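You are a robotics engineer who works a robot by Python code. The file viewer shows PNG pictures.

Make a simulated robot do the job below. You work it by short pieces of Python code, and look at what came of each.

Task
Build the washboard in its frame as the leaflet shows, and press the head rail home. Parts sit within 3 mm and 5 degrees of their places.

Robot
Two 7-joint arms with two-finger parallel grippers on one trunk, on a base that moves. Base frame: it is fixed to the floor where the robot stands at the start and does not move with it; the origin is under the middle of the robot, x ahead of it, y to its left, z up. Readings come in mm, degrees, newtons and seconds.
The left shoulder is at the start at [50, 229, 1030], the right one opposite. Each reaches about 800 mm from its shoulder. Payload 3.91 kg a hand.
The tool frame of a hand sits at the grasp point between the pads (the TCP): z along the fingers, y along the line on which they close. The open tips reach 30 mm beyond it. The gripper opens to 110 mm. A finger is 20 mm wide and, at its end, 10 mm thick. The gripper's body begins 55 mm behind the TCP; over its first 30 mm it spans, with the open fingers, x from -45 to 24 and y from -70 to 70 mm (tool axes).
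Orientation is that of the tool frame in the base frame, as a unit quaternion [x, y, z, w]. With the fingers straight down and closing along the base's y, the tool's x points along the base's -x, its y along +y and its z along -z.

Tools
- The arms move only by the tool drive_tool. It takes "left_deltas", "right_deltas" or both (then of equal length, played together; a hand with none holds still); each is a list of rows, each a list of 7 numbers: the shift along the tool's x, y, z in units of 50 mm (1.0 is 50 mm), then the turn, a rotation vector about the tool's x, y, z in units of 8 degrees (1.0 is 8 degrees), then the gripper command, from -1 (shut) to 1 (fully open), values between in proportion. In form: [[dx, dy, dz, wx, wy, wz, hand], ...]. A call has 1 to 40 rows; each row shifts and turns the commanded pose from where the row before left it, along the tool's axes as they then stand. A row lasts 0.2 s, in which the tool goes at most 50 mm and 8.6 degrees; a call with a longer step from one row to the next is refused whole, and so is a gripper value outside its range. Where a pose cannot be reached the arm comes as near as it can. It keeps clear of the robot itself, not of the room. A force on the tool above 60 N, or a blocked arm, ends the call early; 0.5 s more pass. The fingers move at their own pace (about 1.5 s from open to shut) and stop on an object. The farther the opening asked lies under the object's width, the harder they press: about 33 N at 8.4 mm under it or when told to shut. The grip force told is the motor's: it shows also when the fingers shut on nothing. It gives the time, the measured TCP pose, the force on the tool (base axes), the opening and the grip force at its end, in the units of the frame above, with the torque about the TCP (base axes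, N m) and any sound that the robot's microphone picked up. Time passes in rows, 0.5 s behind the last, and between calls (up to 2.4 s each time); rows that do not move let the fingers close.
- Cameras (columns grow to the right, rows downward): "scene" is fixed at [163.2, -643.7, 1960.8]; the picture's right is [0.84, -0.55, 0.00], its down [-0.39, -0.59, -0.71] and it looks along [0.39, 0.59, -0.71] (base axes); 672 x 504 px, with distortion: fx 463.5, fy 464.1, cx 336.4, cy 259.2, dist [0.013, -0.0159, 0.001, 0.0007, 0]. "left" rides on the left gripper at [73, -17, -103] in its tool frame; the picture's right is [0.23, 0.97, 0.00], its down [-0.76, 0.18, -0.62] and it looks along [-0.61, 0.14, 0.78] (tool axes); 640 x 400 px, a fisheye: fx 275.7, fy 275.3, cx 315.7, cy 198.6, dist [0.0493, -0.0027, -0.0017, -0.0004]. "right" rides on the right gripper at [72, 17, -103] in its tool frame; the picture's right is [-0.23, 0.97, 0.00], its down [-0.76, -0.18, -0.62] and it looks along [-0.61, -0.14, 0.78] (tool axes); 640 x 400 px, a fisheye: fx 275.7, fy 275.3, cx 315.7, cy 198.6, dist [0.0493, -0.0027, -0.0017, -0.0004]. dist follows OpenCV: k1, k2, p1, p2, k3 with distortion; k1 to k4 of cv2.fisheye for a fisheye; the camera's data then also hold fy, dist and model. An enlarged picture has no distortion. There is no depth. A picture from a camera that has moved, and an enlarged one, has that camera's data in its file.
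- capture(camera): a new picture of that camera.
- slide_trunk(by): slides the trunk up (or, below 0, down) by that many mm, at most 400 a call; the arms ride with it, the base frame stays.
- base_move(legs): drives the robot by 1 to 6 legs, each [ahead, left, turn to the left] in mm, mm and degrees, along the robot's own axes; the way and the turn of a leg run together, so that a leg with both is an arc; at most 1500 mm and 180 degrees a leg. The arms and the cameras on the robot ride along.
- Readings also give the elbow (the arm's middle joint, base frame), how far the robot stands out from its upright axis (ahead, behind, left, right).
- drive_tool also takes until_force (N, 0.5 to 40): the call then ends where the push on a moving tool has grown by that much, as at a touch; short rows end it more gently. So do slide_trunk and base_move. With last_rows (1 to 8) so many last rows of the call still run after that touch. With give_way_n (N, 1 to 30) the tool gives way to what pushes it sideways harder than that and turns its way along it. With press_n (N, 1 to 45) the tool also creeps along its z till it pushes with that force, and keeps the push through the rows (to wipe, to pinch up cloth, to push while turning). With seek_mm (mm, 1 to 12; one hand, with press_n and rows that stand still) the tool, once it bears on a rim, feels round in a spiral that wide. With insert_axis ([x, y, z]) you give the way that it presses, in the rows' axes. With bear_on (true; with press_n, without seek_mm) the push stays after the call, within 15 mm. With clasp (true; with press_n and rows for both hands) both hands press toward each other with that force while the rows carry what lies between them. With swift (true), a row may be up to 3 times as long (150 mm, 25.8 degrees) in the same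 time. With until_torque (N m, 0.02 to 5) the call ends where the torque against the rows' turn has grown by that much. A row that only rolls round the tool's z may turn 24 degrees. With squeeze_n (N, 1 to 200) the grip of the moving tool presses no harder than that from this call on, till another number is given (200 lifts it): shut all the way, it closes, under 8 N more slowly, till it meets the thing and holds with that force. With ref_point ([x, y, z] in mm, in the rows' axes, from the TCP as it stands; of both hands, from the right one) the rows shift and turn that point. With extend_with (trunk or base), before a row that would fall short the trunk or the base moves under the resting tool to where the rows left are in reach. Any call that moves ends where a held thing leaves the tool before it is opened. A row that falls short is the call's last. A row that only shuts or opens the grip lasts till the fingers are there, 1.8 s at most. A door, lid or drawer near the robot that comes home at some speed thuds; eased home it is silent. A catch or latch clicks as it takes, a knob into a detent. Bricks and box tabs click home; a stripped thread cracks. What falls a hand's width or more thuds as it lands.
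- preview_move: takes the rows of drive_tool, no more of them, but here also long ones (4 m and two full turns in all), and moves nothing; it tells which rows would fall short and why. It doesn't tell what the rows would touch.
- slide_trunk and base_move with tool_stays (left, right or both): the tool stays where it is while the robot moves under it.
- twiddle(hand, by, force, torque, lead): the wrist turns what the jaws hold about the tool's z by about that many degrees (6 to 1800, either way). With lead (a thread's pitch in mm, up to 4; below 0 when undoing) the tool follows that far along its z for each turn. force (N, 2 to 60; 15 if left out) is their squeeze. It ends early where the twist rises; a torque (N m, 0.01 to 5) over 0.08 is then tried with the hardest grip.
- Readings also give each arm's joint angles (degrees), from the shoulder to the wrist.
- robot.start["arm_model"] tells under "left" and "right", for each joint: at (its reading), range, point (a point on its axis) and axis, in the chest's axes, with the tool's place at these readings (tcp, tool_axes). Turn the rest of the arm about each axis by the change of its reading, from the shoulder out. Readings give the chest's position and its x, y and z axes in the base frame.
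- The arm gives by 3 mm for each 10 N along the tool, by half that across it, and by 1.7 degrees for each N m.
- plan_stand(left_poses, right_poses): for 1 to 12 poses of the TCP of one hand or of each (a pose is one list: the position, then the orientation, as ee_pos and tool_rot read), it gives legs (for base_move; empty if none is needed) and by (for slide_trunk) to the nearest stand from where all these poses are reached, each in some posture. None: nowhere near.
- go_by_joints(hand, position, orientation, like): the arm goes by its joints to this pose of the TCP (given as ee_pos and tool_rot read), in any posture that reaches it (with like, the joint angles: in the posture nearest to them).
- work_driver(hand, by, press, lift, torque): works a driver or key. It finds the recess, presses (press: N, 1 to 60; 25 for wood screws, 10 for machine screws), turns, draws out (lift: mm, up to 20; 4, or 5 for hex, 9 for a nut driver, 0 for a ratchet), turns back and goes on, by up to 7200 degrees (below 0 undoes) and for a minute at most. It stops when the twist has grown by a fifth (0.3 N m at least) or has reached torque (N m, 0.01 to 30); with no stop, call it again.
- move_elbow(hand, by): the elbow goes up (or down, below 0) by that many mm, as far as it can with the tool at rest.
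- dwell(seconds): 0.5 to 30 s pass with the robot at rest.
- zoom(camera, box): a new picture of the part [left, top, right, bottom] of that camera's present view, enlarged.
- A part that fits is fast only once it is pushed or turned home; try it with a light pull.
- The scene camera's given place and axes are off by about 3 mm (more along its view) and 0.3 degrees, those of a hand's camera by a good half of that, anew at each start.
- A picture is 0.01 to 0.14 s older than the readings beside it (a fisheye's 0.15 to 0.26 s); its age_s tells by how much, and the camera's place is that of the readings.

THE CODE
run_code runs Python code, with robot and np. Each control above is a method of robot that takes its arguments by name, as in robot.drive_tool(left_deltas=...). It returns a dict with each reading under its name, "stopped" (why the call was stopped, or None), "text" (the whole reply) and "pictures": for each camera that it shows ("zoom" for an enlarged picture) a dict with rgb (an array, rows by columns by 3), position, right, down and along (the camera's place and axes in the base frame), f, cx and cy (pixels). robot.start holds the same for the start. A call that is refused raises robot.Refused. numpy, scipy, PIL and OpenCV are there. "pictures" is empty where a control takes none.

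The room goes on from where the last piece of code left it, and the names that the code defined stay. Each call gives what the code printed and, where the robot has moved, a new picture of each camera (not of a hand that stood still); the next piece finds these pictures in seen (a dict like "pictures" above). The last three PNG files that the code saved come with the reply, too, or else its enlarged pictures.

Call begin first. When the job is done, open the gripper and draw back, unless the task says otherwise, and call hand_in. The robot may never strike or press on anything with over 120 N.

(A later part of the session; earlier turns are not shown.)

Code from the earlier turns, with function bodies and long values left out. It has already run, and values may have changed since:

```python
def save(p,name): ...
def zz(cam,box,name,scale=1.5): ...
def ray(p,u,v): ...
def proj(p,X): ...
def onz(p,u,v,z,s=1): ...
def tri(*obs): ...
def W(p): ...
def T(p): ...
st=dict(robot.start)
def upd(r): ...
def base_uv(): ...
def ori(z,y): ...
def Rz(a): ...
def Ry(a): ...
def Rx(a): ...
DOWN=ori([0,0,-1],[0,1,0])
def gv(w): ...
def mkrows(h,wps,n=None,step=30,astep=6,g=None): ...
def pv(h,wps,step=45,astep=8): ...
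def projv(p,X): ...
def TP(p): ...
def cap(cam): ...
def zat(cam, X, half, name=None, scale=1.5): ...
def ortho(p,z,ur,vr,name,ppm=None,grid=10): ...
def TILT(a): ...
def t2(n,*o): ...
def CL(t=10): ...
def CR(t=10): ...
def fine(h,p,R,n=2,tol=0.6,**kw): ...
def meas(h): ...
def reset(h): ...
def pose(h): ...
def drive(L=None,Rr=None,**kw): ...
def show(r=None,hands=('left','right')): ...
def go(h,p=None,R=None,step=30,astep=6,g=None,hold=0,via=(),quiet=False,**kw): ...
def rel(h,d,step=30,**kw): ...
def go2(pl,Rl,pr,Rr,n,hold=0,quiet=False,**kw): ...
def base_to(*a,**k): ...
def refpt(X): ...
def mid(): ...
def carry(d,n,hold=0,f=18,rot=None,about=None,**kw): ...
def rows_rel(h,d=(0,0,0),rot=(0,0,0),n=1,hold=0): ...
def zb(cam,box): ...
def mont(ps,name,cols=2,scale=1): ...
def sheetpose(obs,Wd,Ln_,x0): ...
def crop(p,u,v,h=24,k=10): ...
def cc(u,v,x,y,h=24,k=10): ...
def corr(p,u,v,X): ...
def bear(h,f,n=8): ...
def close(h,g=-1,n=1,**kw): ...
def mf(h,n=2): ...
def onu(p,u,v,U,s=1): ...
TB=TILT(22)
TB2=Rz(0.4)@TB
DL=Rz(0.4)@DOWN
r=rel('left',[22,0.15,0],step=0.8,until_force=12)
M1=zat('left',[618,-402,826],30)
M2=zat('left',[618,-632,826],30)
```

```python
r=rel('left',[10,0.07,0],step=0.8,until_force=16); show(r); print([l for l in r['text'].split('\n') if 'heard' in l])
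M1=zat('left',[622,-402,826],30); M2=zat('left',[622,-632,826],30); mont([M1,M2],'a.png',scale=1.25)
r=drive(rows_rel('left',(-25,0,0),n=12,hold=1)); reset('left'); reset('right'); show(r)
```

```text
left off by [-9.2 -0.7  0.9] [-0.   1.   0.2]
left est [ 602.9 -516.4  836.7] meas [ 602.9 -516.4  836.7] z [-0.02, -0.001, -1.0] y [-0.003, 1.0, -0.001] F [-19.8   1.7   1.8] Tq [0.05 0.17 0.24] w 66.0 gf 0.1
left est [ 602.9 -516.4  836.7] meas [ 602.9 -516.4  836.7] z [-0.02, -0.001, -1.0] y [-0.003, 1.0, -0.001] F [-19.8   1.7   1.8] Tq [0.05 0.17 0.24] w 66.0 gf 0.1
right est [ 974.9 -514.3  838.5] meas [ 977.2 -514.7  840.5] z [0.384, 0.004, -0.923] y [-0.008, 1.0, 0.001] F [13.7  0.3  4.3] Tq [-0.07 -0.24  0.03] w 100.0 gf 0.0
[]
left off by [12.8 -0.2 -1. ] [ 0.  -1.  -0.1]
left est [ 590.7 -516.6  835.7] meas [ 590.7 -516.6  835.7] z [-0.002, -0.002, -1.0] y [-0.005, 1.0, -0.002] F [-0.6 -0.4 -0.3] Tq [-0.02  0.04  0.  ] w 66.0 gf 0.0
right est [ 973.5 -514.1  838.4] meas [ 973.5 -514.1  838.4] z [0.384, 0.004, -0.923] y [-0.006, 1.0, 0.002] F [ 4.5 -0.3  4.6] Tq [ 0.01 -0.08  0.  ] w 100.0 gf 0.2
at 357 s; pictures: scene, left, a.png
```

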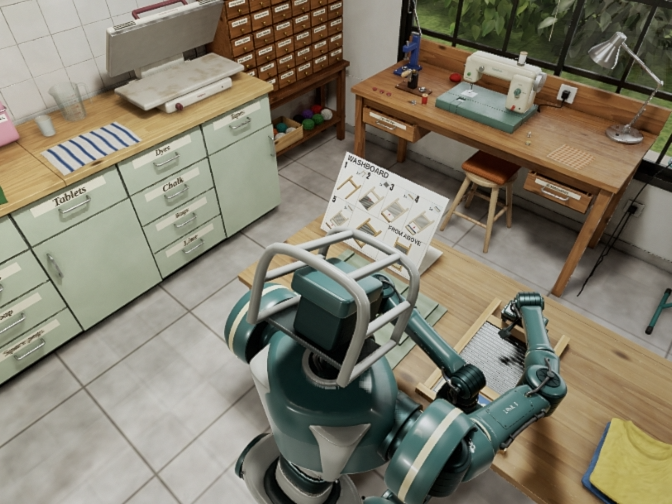

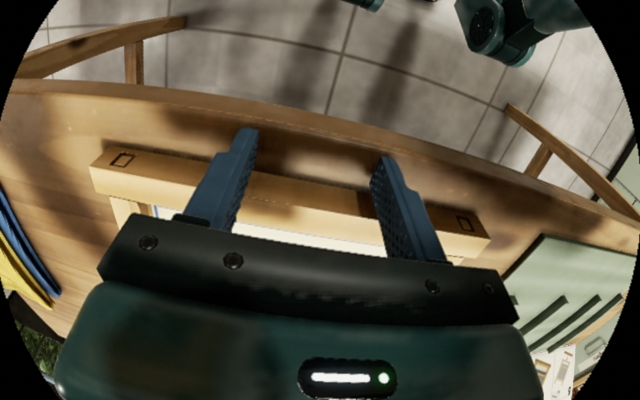

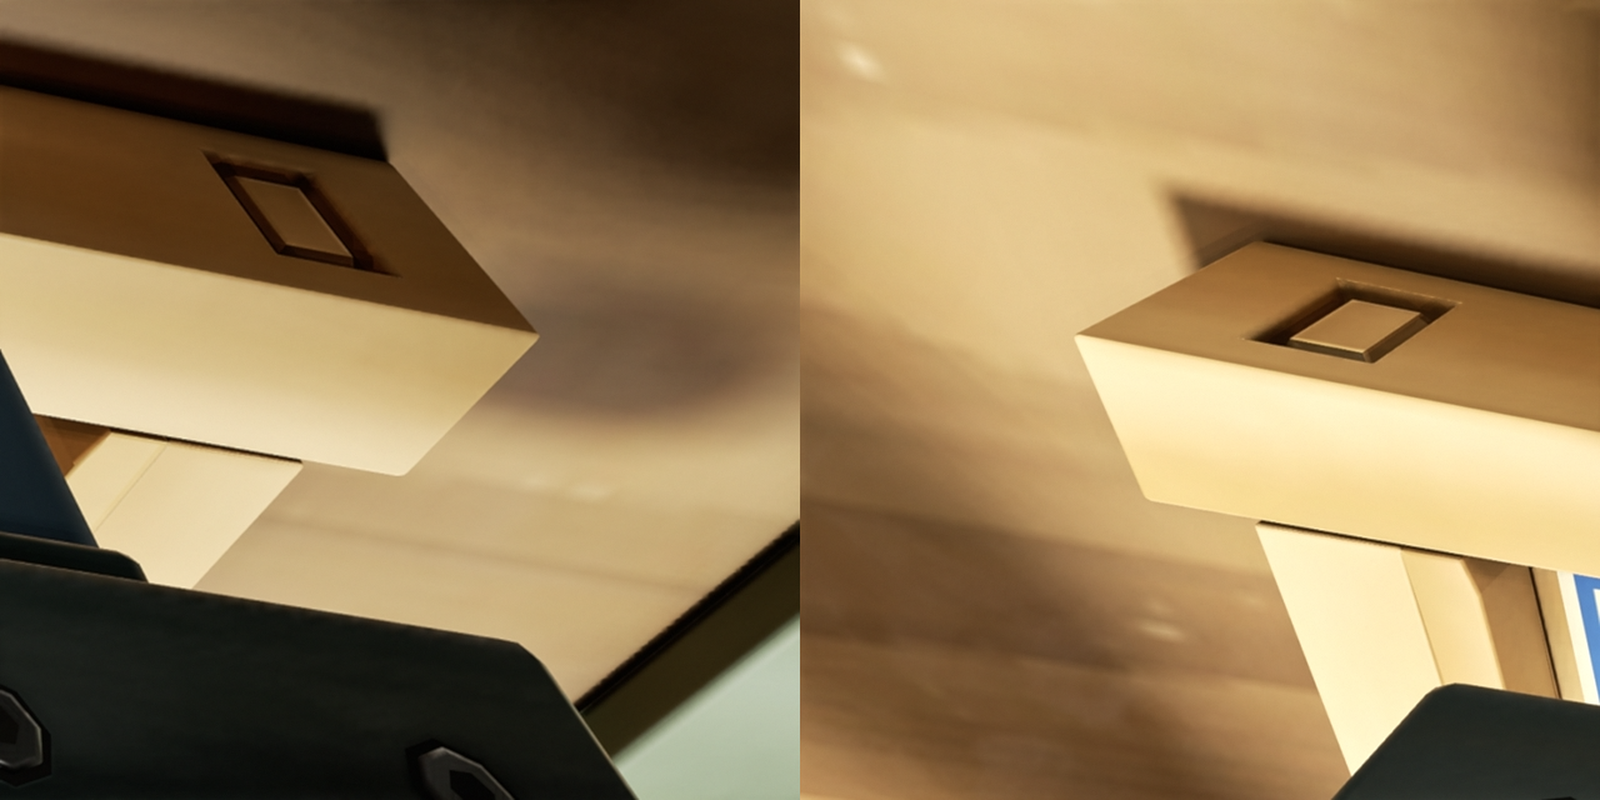

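```python
rel('right',[12,0,2],step=4,hold=1)
rel('right',[0,0,70],step=15,quiet=True)
go('right',[660,-790,930],DOWN,via=[([850,-650,950],TILT(10))],g=1,step=25,hold=2)
N0=zat('right',[622,-640,820],35)
go('left',[647,-516,880],DL,via=[([585,-516,880],DL)],step=15)
go('left',[647,-516,849.5],DL,step=3,until_force=3,hold=1)
r=rel('left',[-13,0,0],step=0.8,until_force=7,hold=2); mf('left',1)
N1=zb('right',[int(x) for x in (lambda q,s:(q[0]-s,q[1]-s,q[0]+s,q[1]+s))(proj(cap('right'),[622,-640,820]),35)])
mont([N0,N1],'a.png',scale=1.25)
```

```text
right est [ 985.1 -513.3  839. ] meas [ 984.7 -512.5  837.8] z [0.38, 0.005, -0.925] y [-0.007, 1.0, 0.002] F [ 0.  -0.2 -0.9] Tq [-0.05 -0.05 -0.02] w 100.0 gf 0.1
right est [ 660.4 -789.4  930.8] meas [ 660.8 -788.7  931.6] z [0.0, 0.001, -1.0] y [-0.001, 1.0, 0.001] F [ 0.  -0.1 -0.3] Tq [-0.    0.02 -0.01] w 109.7 gf 0.1
left est [ 646.8 -514.9  880.2] meas [ 646.6 -514.   880.4] z [-0.002, -0.001, -1.0] y [-0.006, 1.0, -0.001] F [-1.   0.1 -0.1] Tq [-0.01  0.02 -0.01] w 66.0 gf 0.2
left est [ 646.2 -515.7  849. ] meas [ 645.2 -515.4  848.3] z [-0.001, -0.001, -1.0] y [-0.007, 1.0, -0.001] F [ 0.8 -0.  -0.2] Tq [-0.02  0.01 -0.01] w 66.0 gf 0.2
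left est [ 633.4 -515.7  849.6] meas [ 633.7 -515.7  850.9] z [0.001, -0.0, -1.0] y [-0.008, 1.0, -0.0] F [ 3.2 -0.3  0.8] Tq [-0.02 -0.1  -0.04] w 66.0 gf 0.0
left mean F [ 3.7 -0.8  0.7] Tq [ 0.   -0.1  -0.05]
at 373 s; pictures: scene, right, left, a.png
```

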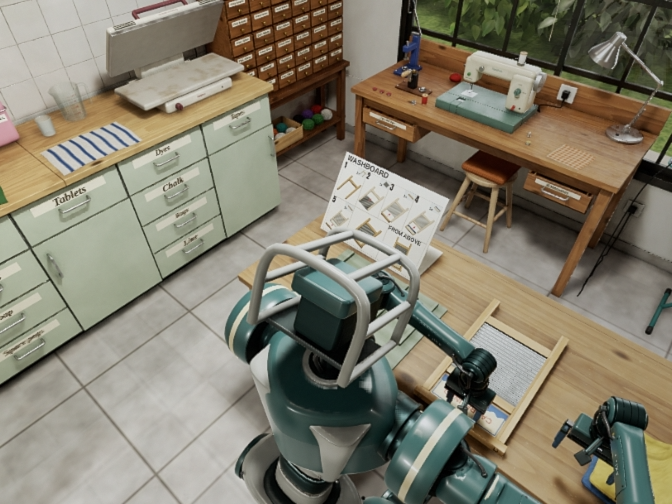

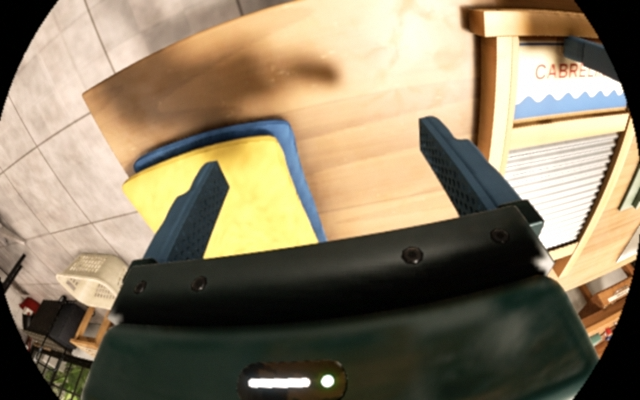

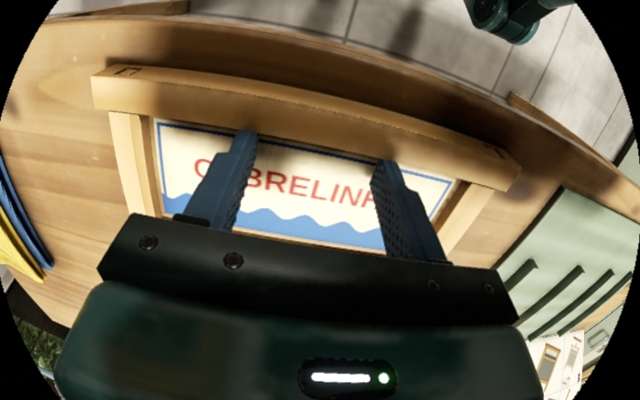

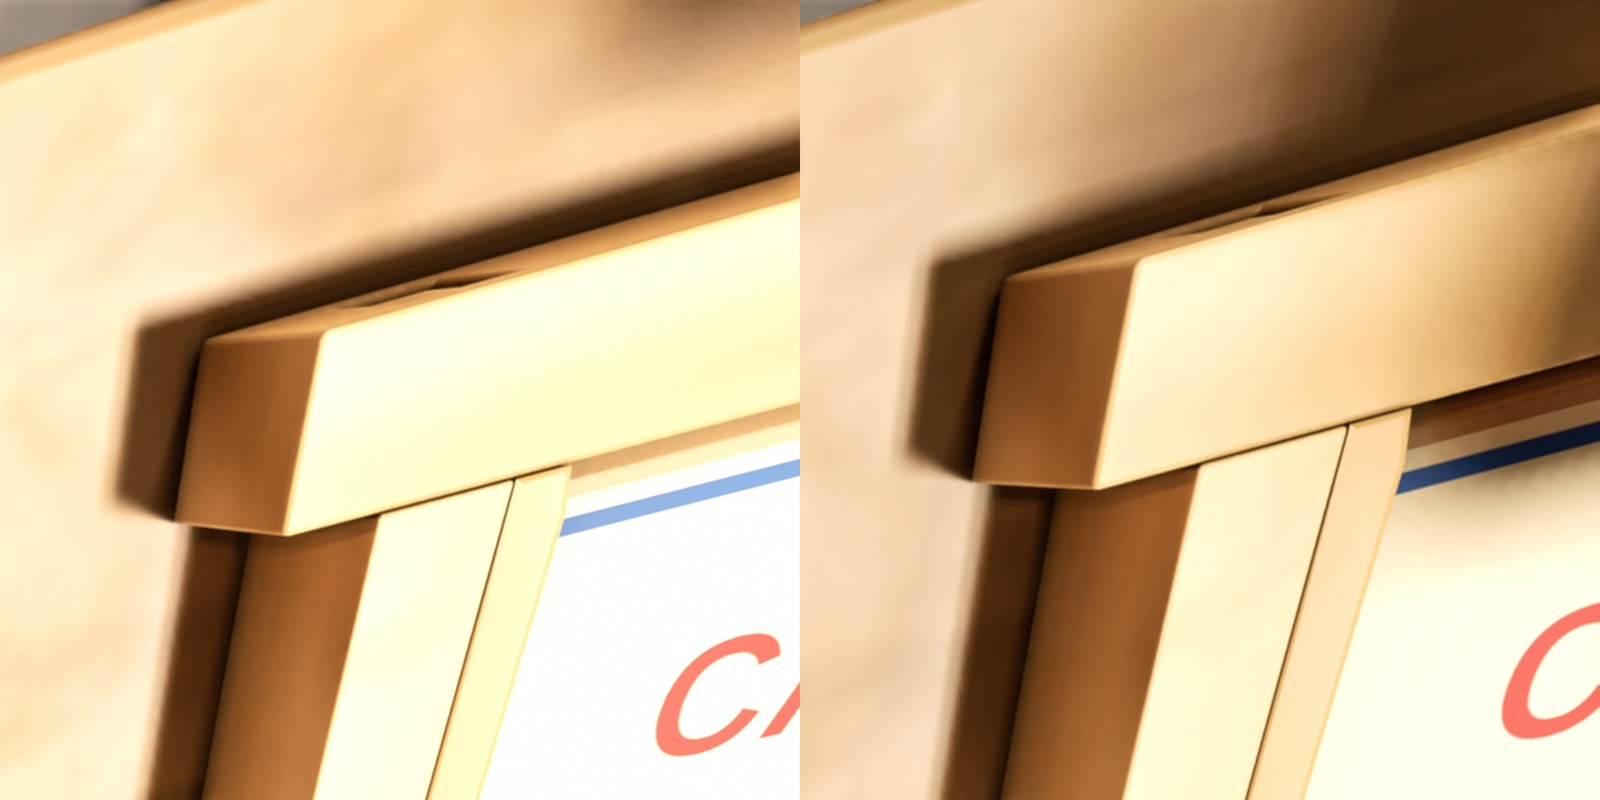

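```python
rel('left',[8,0,0],step=3,quiet=True)
rel('left',[0,0,70],step=20,quiet=True)
go('left',[640,-250,980],DOWN,g=1)
go('right',[755,-533,960],DOWN,hold=2)
p=zb('right',[130,0,530,240]); ortho(p,816.3,(590,800),(-670,-365),'a.png',grid=0)
p=zat('right',[712,-515,816],30,'b.png',1.2)
go('right',[690,-533,960],DOWN,hold=2)
p=zb('right',[130,0,530,240]); ortho(p,826.3,(585,760),(-670,-365),'c.png',grid=0);
```

```text
left est [ 638.9 -249.8  980.4] meas [ 637.6 -249.6  980.9] z [-0.001, 0.0, -1.0] y [-0.0, 1.0, 0.0] F [-0.4  0.4 -0.4] Tq [-0.    0.03 -0.01] w 110.0 gf 0.0
right est [ 755.3 -533.2  959.3] meas [ 755.6 -533.3  958.5] z [-0.0, -0.001, -1.0] y [0.002, 1.0, -0.001] F [0.1 0.3 0. ] Tq [-0.01 -0.01 -0.02] w 109.7 gf 0.1
right est [ 690.2 -534.6  959.2] meas [ 690.4 -536.7  958.2] z [-0.0, 0.0, -1.0] y [0.001, 1.0, -0.0] F [-0.6 -0.1  0.2] Tq [ 0.01 -0.    0.02] w 109.7 gf 0.0
at 382 s; pictures: scene, right, left, a.png, b.png, c.png
```

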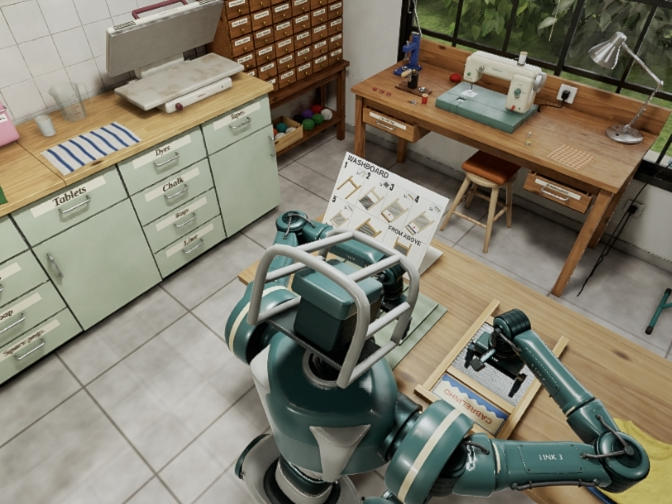

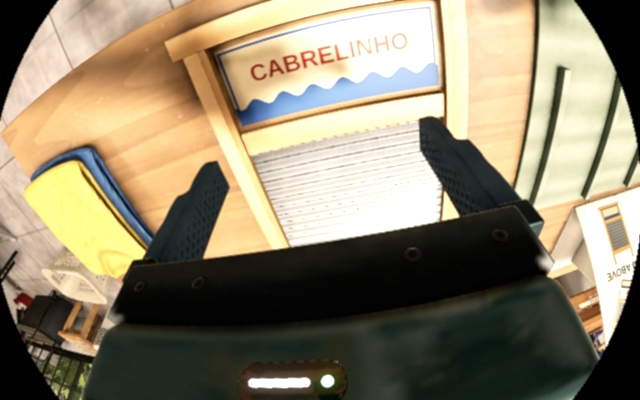

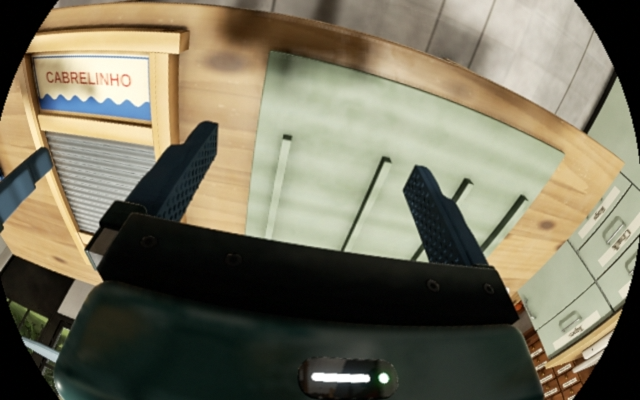

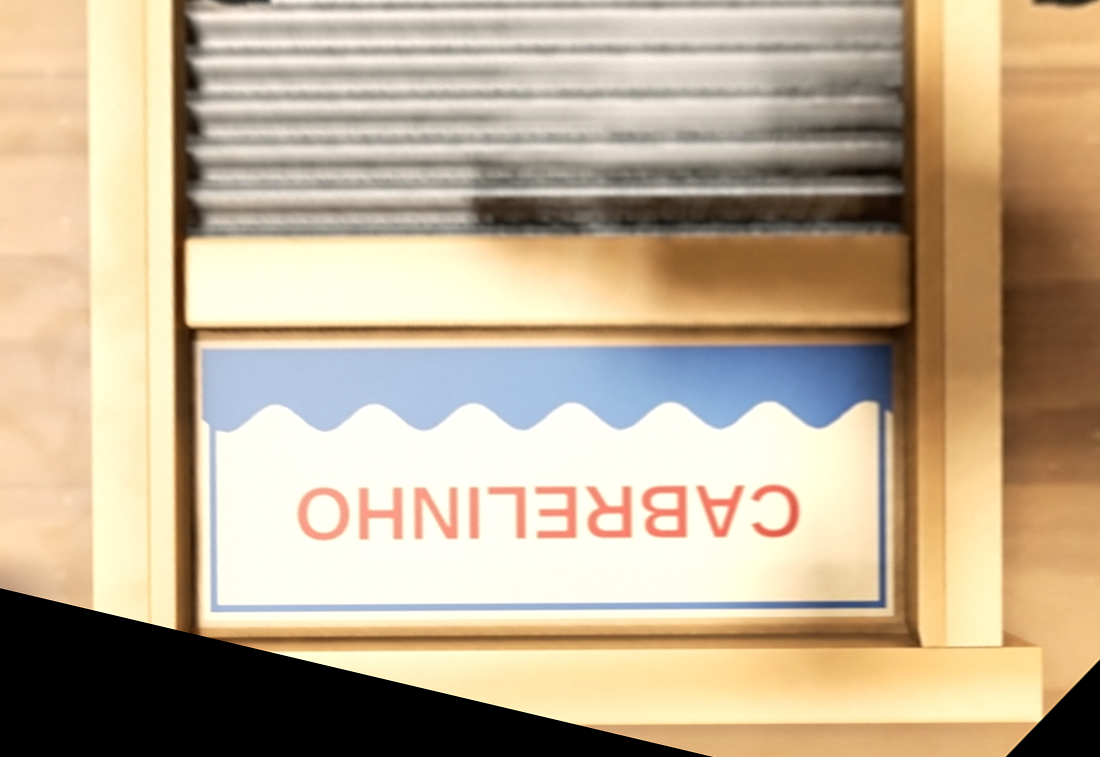

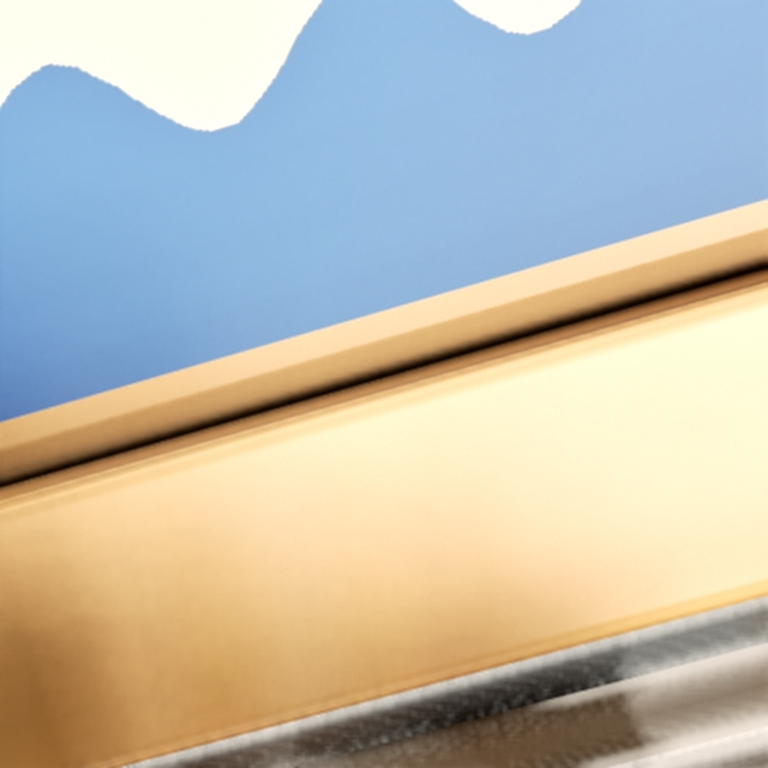

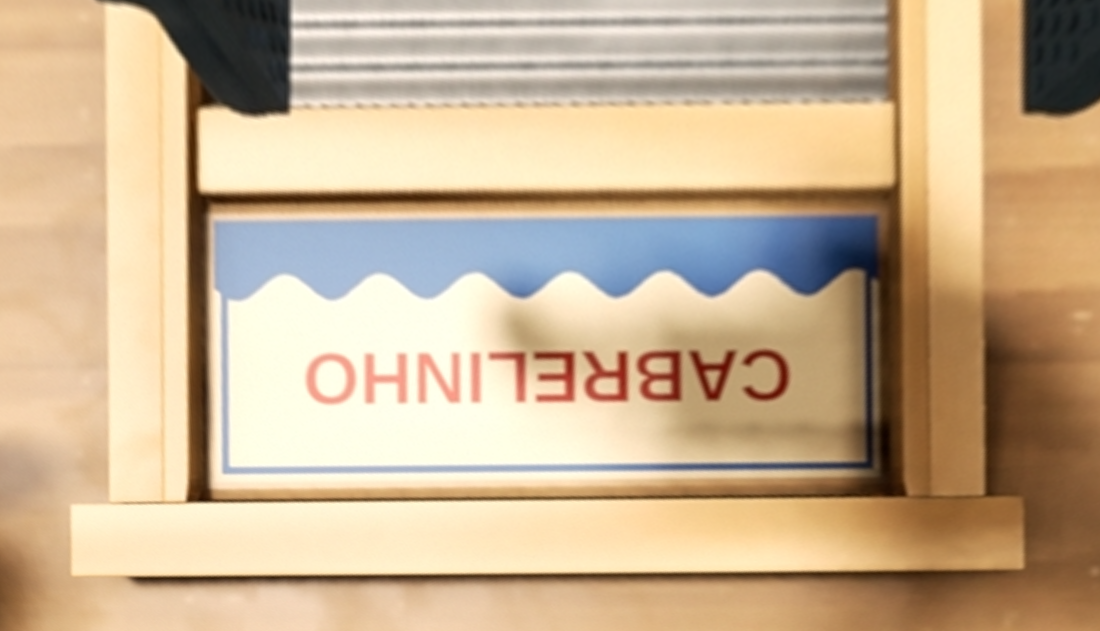

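```python
go('right',[640,-560,1060],DOWN,g=1)
go('left',[640,-150,1060],DOWN,g=1)
r=base_to(120,-100); show(r)
p=zb('scene',[395,285,595,470]); mont([p],'a.png',1,1.6)
p=zb('scene',[275,140,460,380]); mont([p],'b.png',1,1.3)
```

```text
right est [ 640.1 -559.3 1058.3] meas [ 640.1 -558.6 1056.3] z [-0.0, 0.0, -1.0] y [0.001, 1.0, -0.0] F [-0.5 -0.7 -0.4] Tq [ 0.02  0.01 -0.01] w 109.7 gf 0.1
left est [ 639.8 -149.2 1060.3] meas [ 639.5 -148.4 1060.7] z [-0.001, 0.0, -1.0] y [-0.001, 1.0, 0.0] F [-0.1 -0.2  0.5] Tq [ 0.02 -0.01  0.02] w 110.0 gf 0.0
base [ 115.9 -105.6    0.3] None
left est [ 458.3   92.5 1060.8] meas [ 458.3   92.5 1060.8] z [-0.001, 0.004, -1.0] y [0.001, 1.0, 0.004] F [ 0.2 -0.8  0.3] Tq [-0.01 -0.02  0.02] w 110.0 gf 0.1
right est [ 460.2 -316.9 1054.3] meas [ 460.2 -316.9 1054.3] z [0.0, 0.0, -1.0] y [0.003, 1.0, 0.0] F [-0.  -0.1  0.3] Tq [-0.01 -0.02 -0.03] w 109.7 gf 0.2
at 387 s; pictures: scene, right, left, a.png, b.png
```

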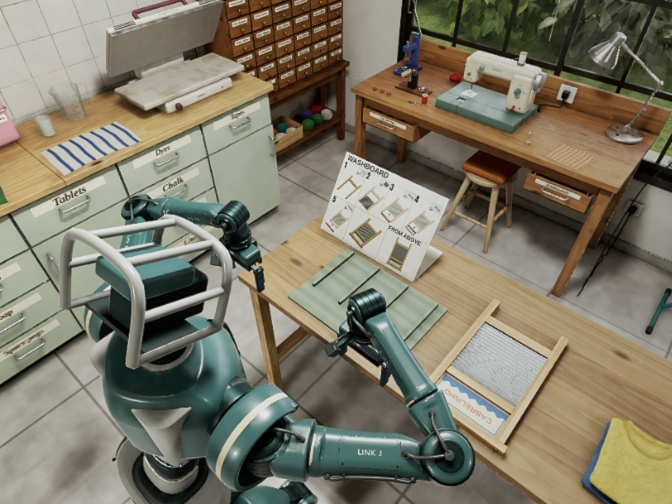

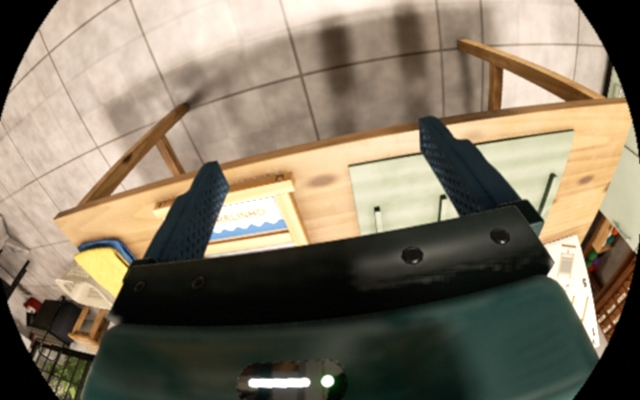

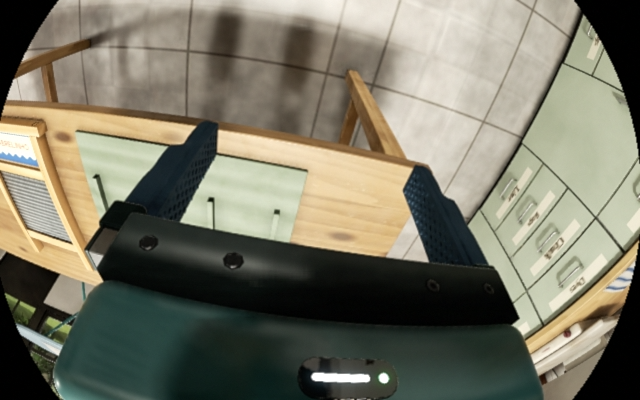

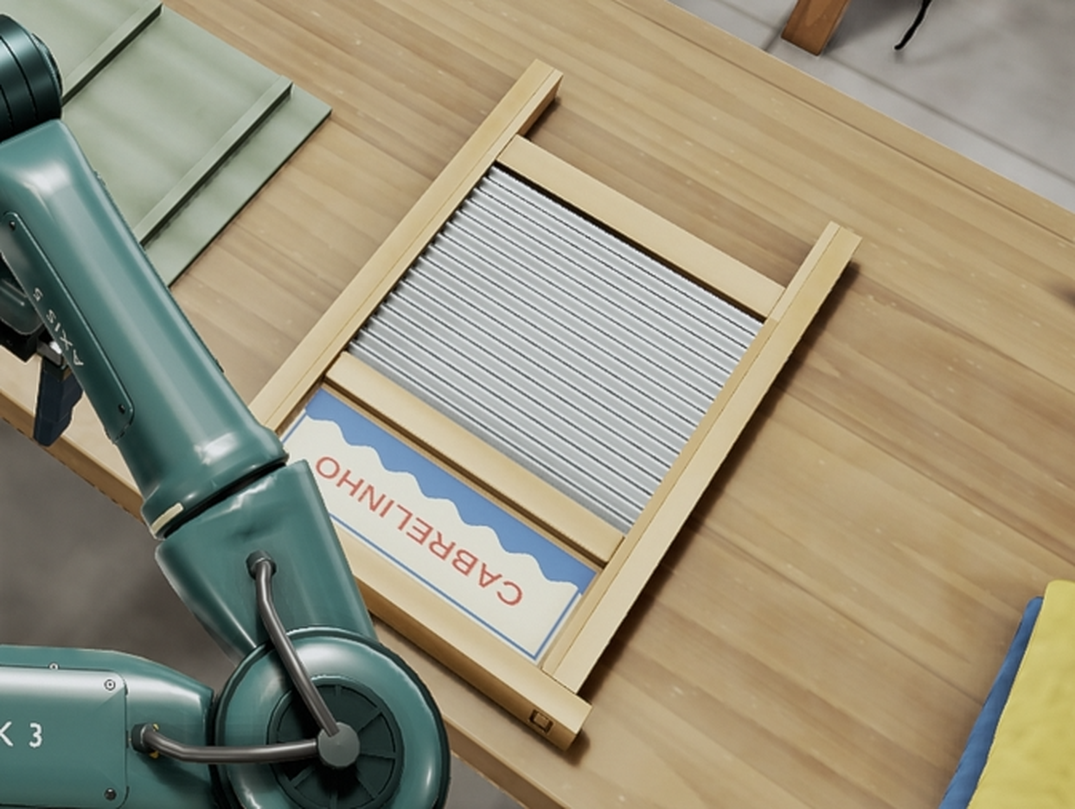

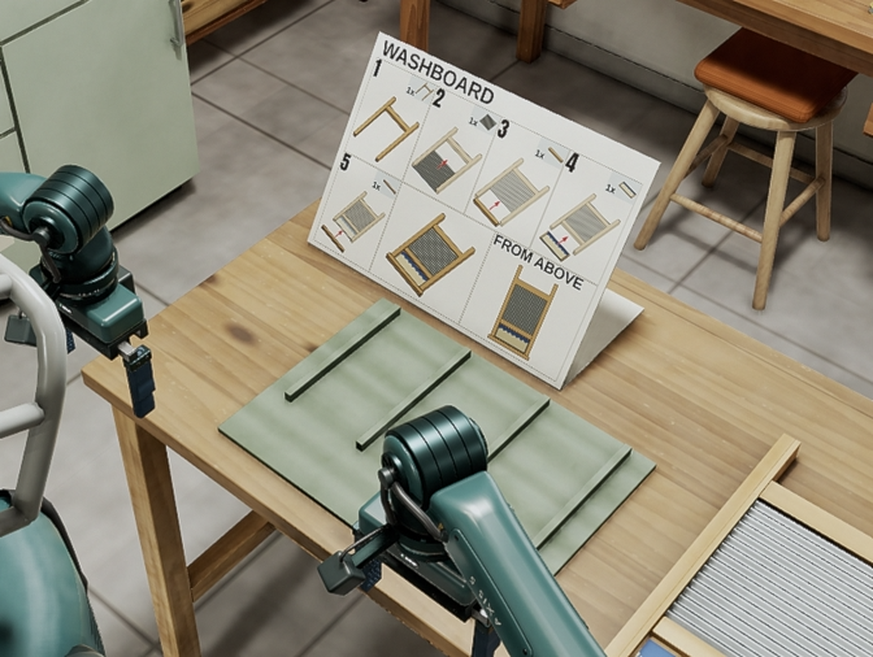

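Request:
hand_in()

```text
Handed in.
```

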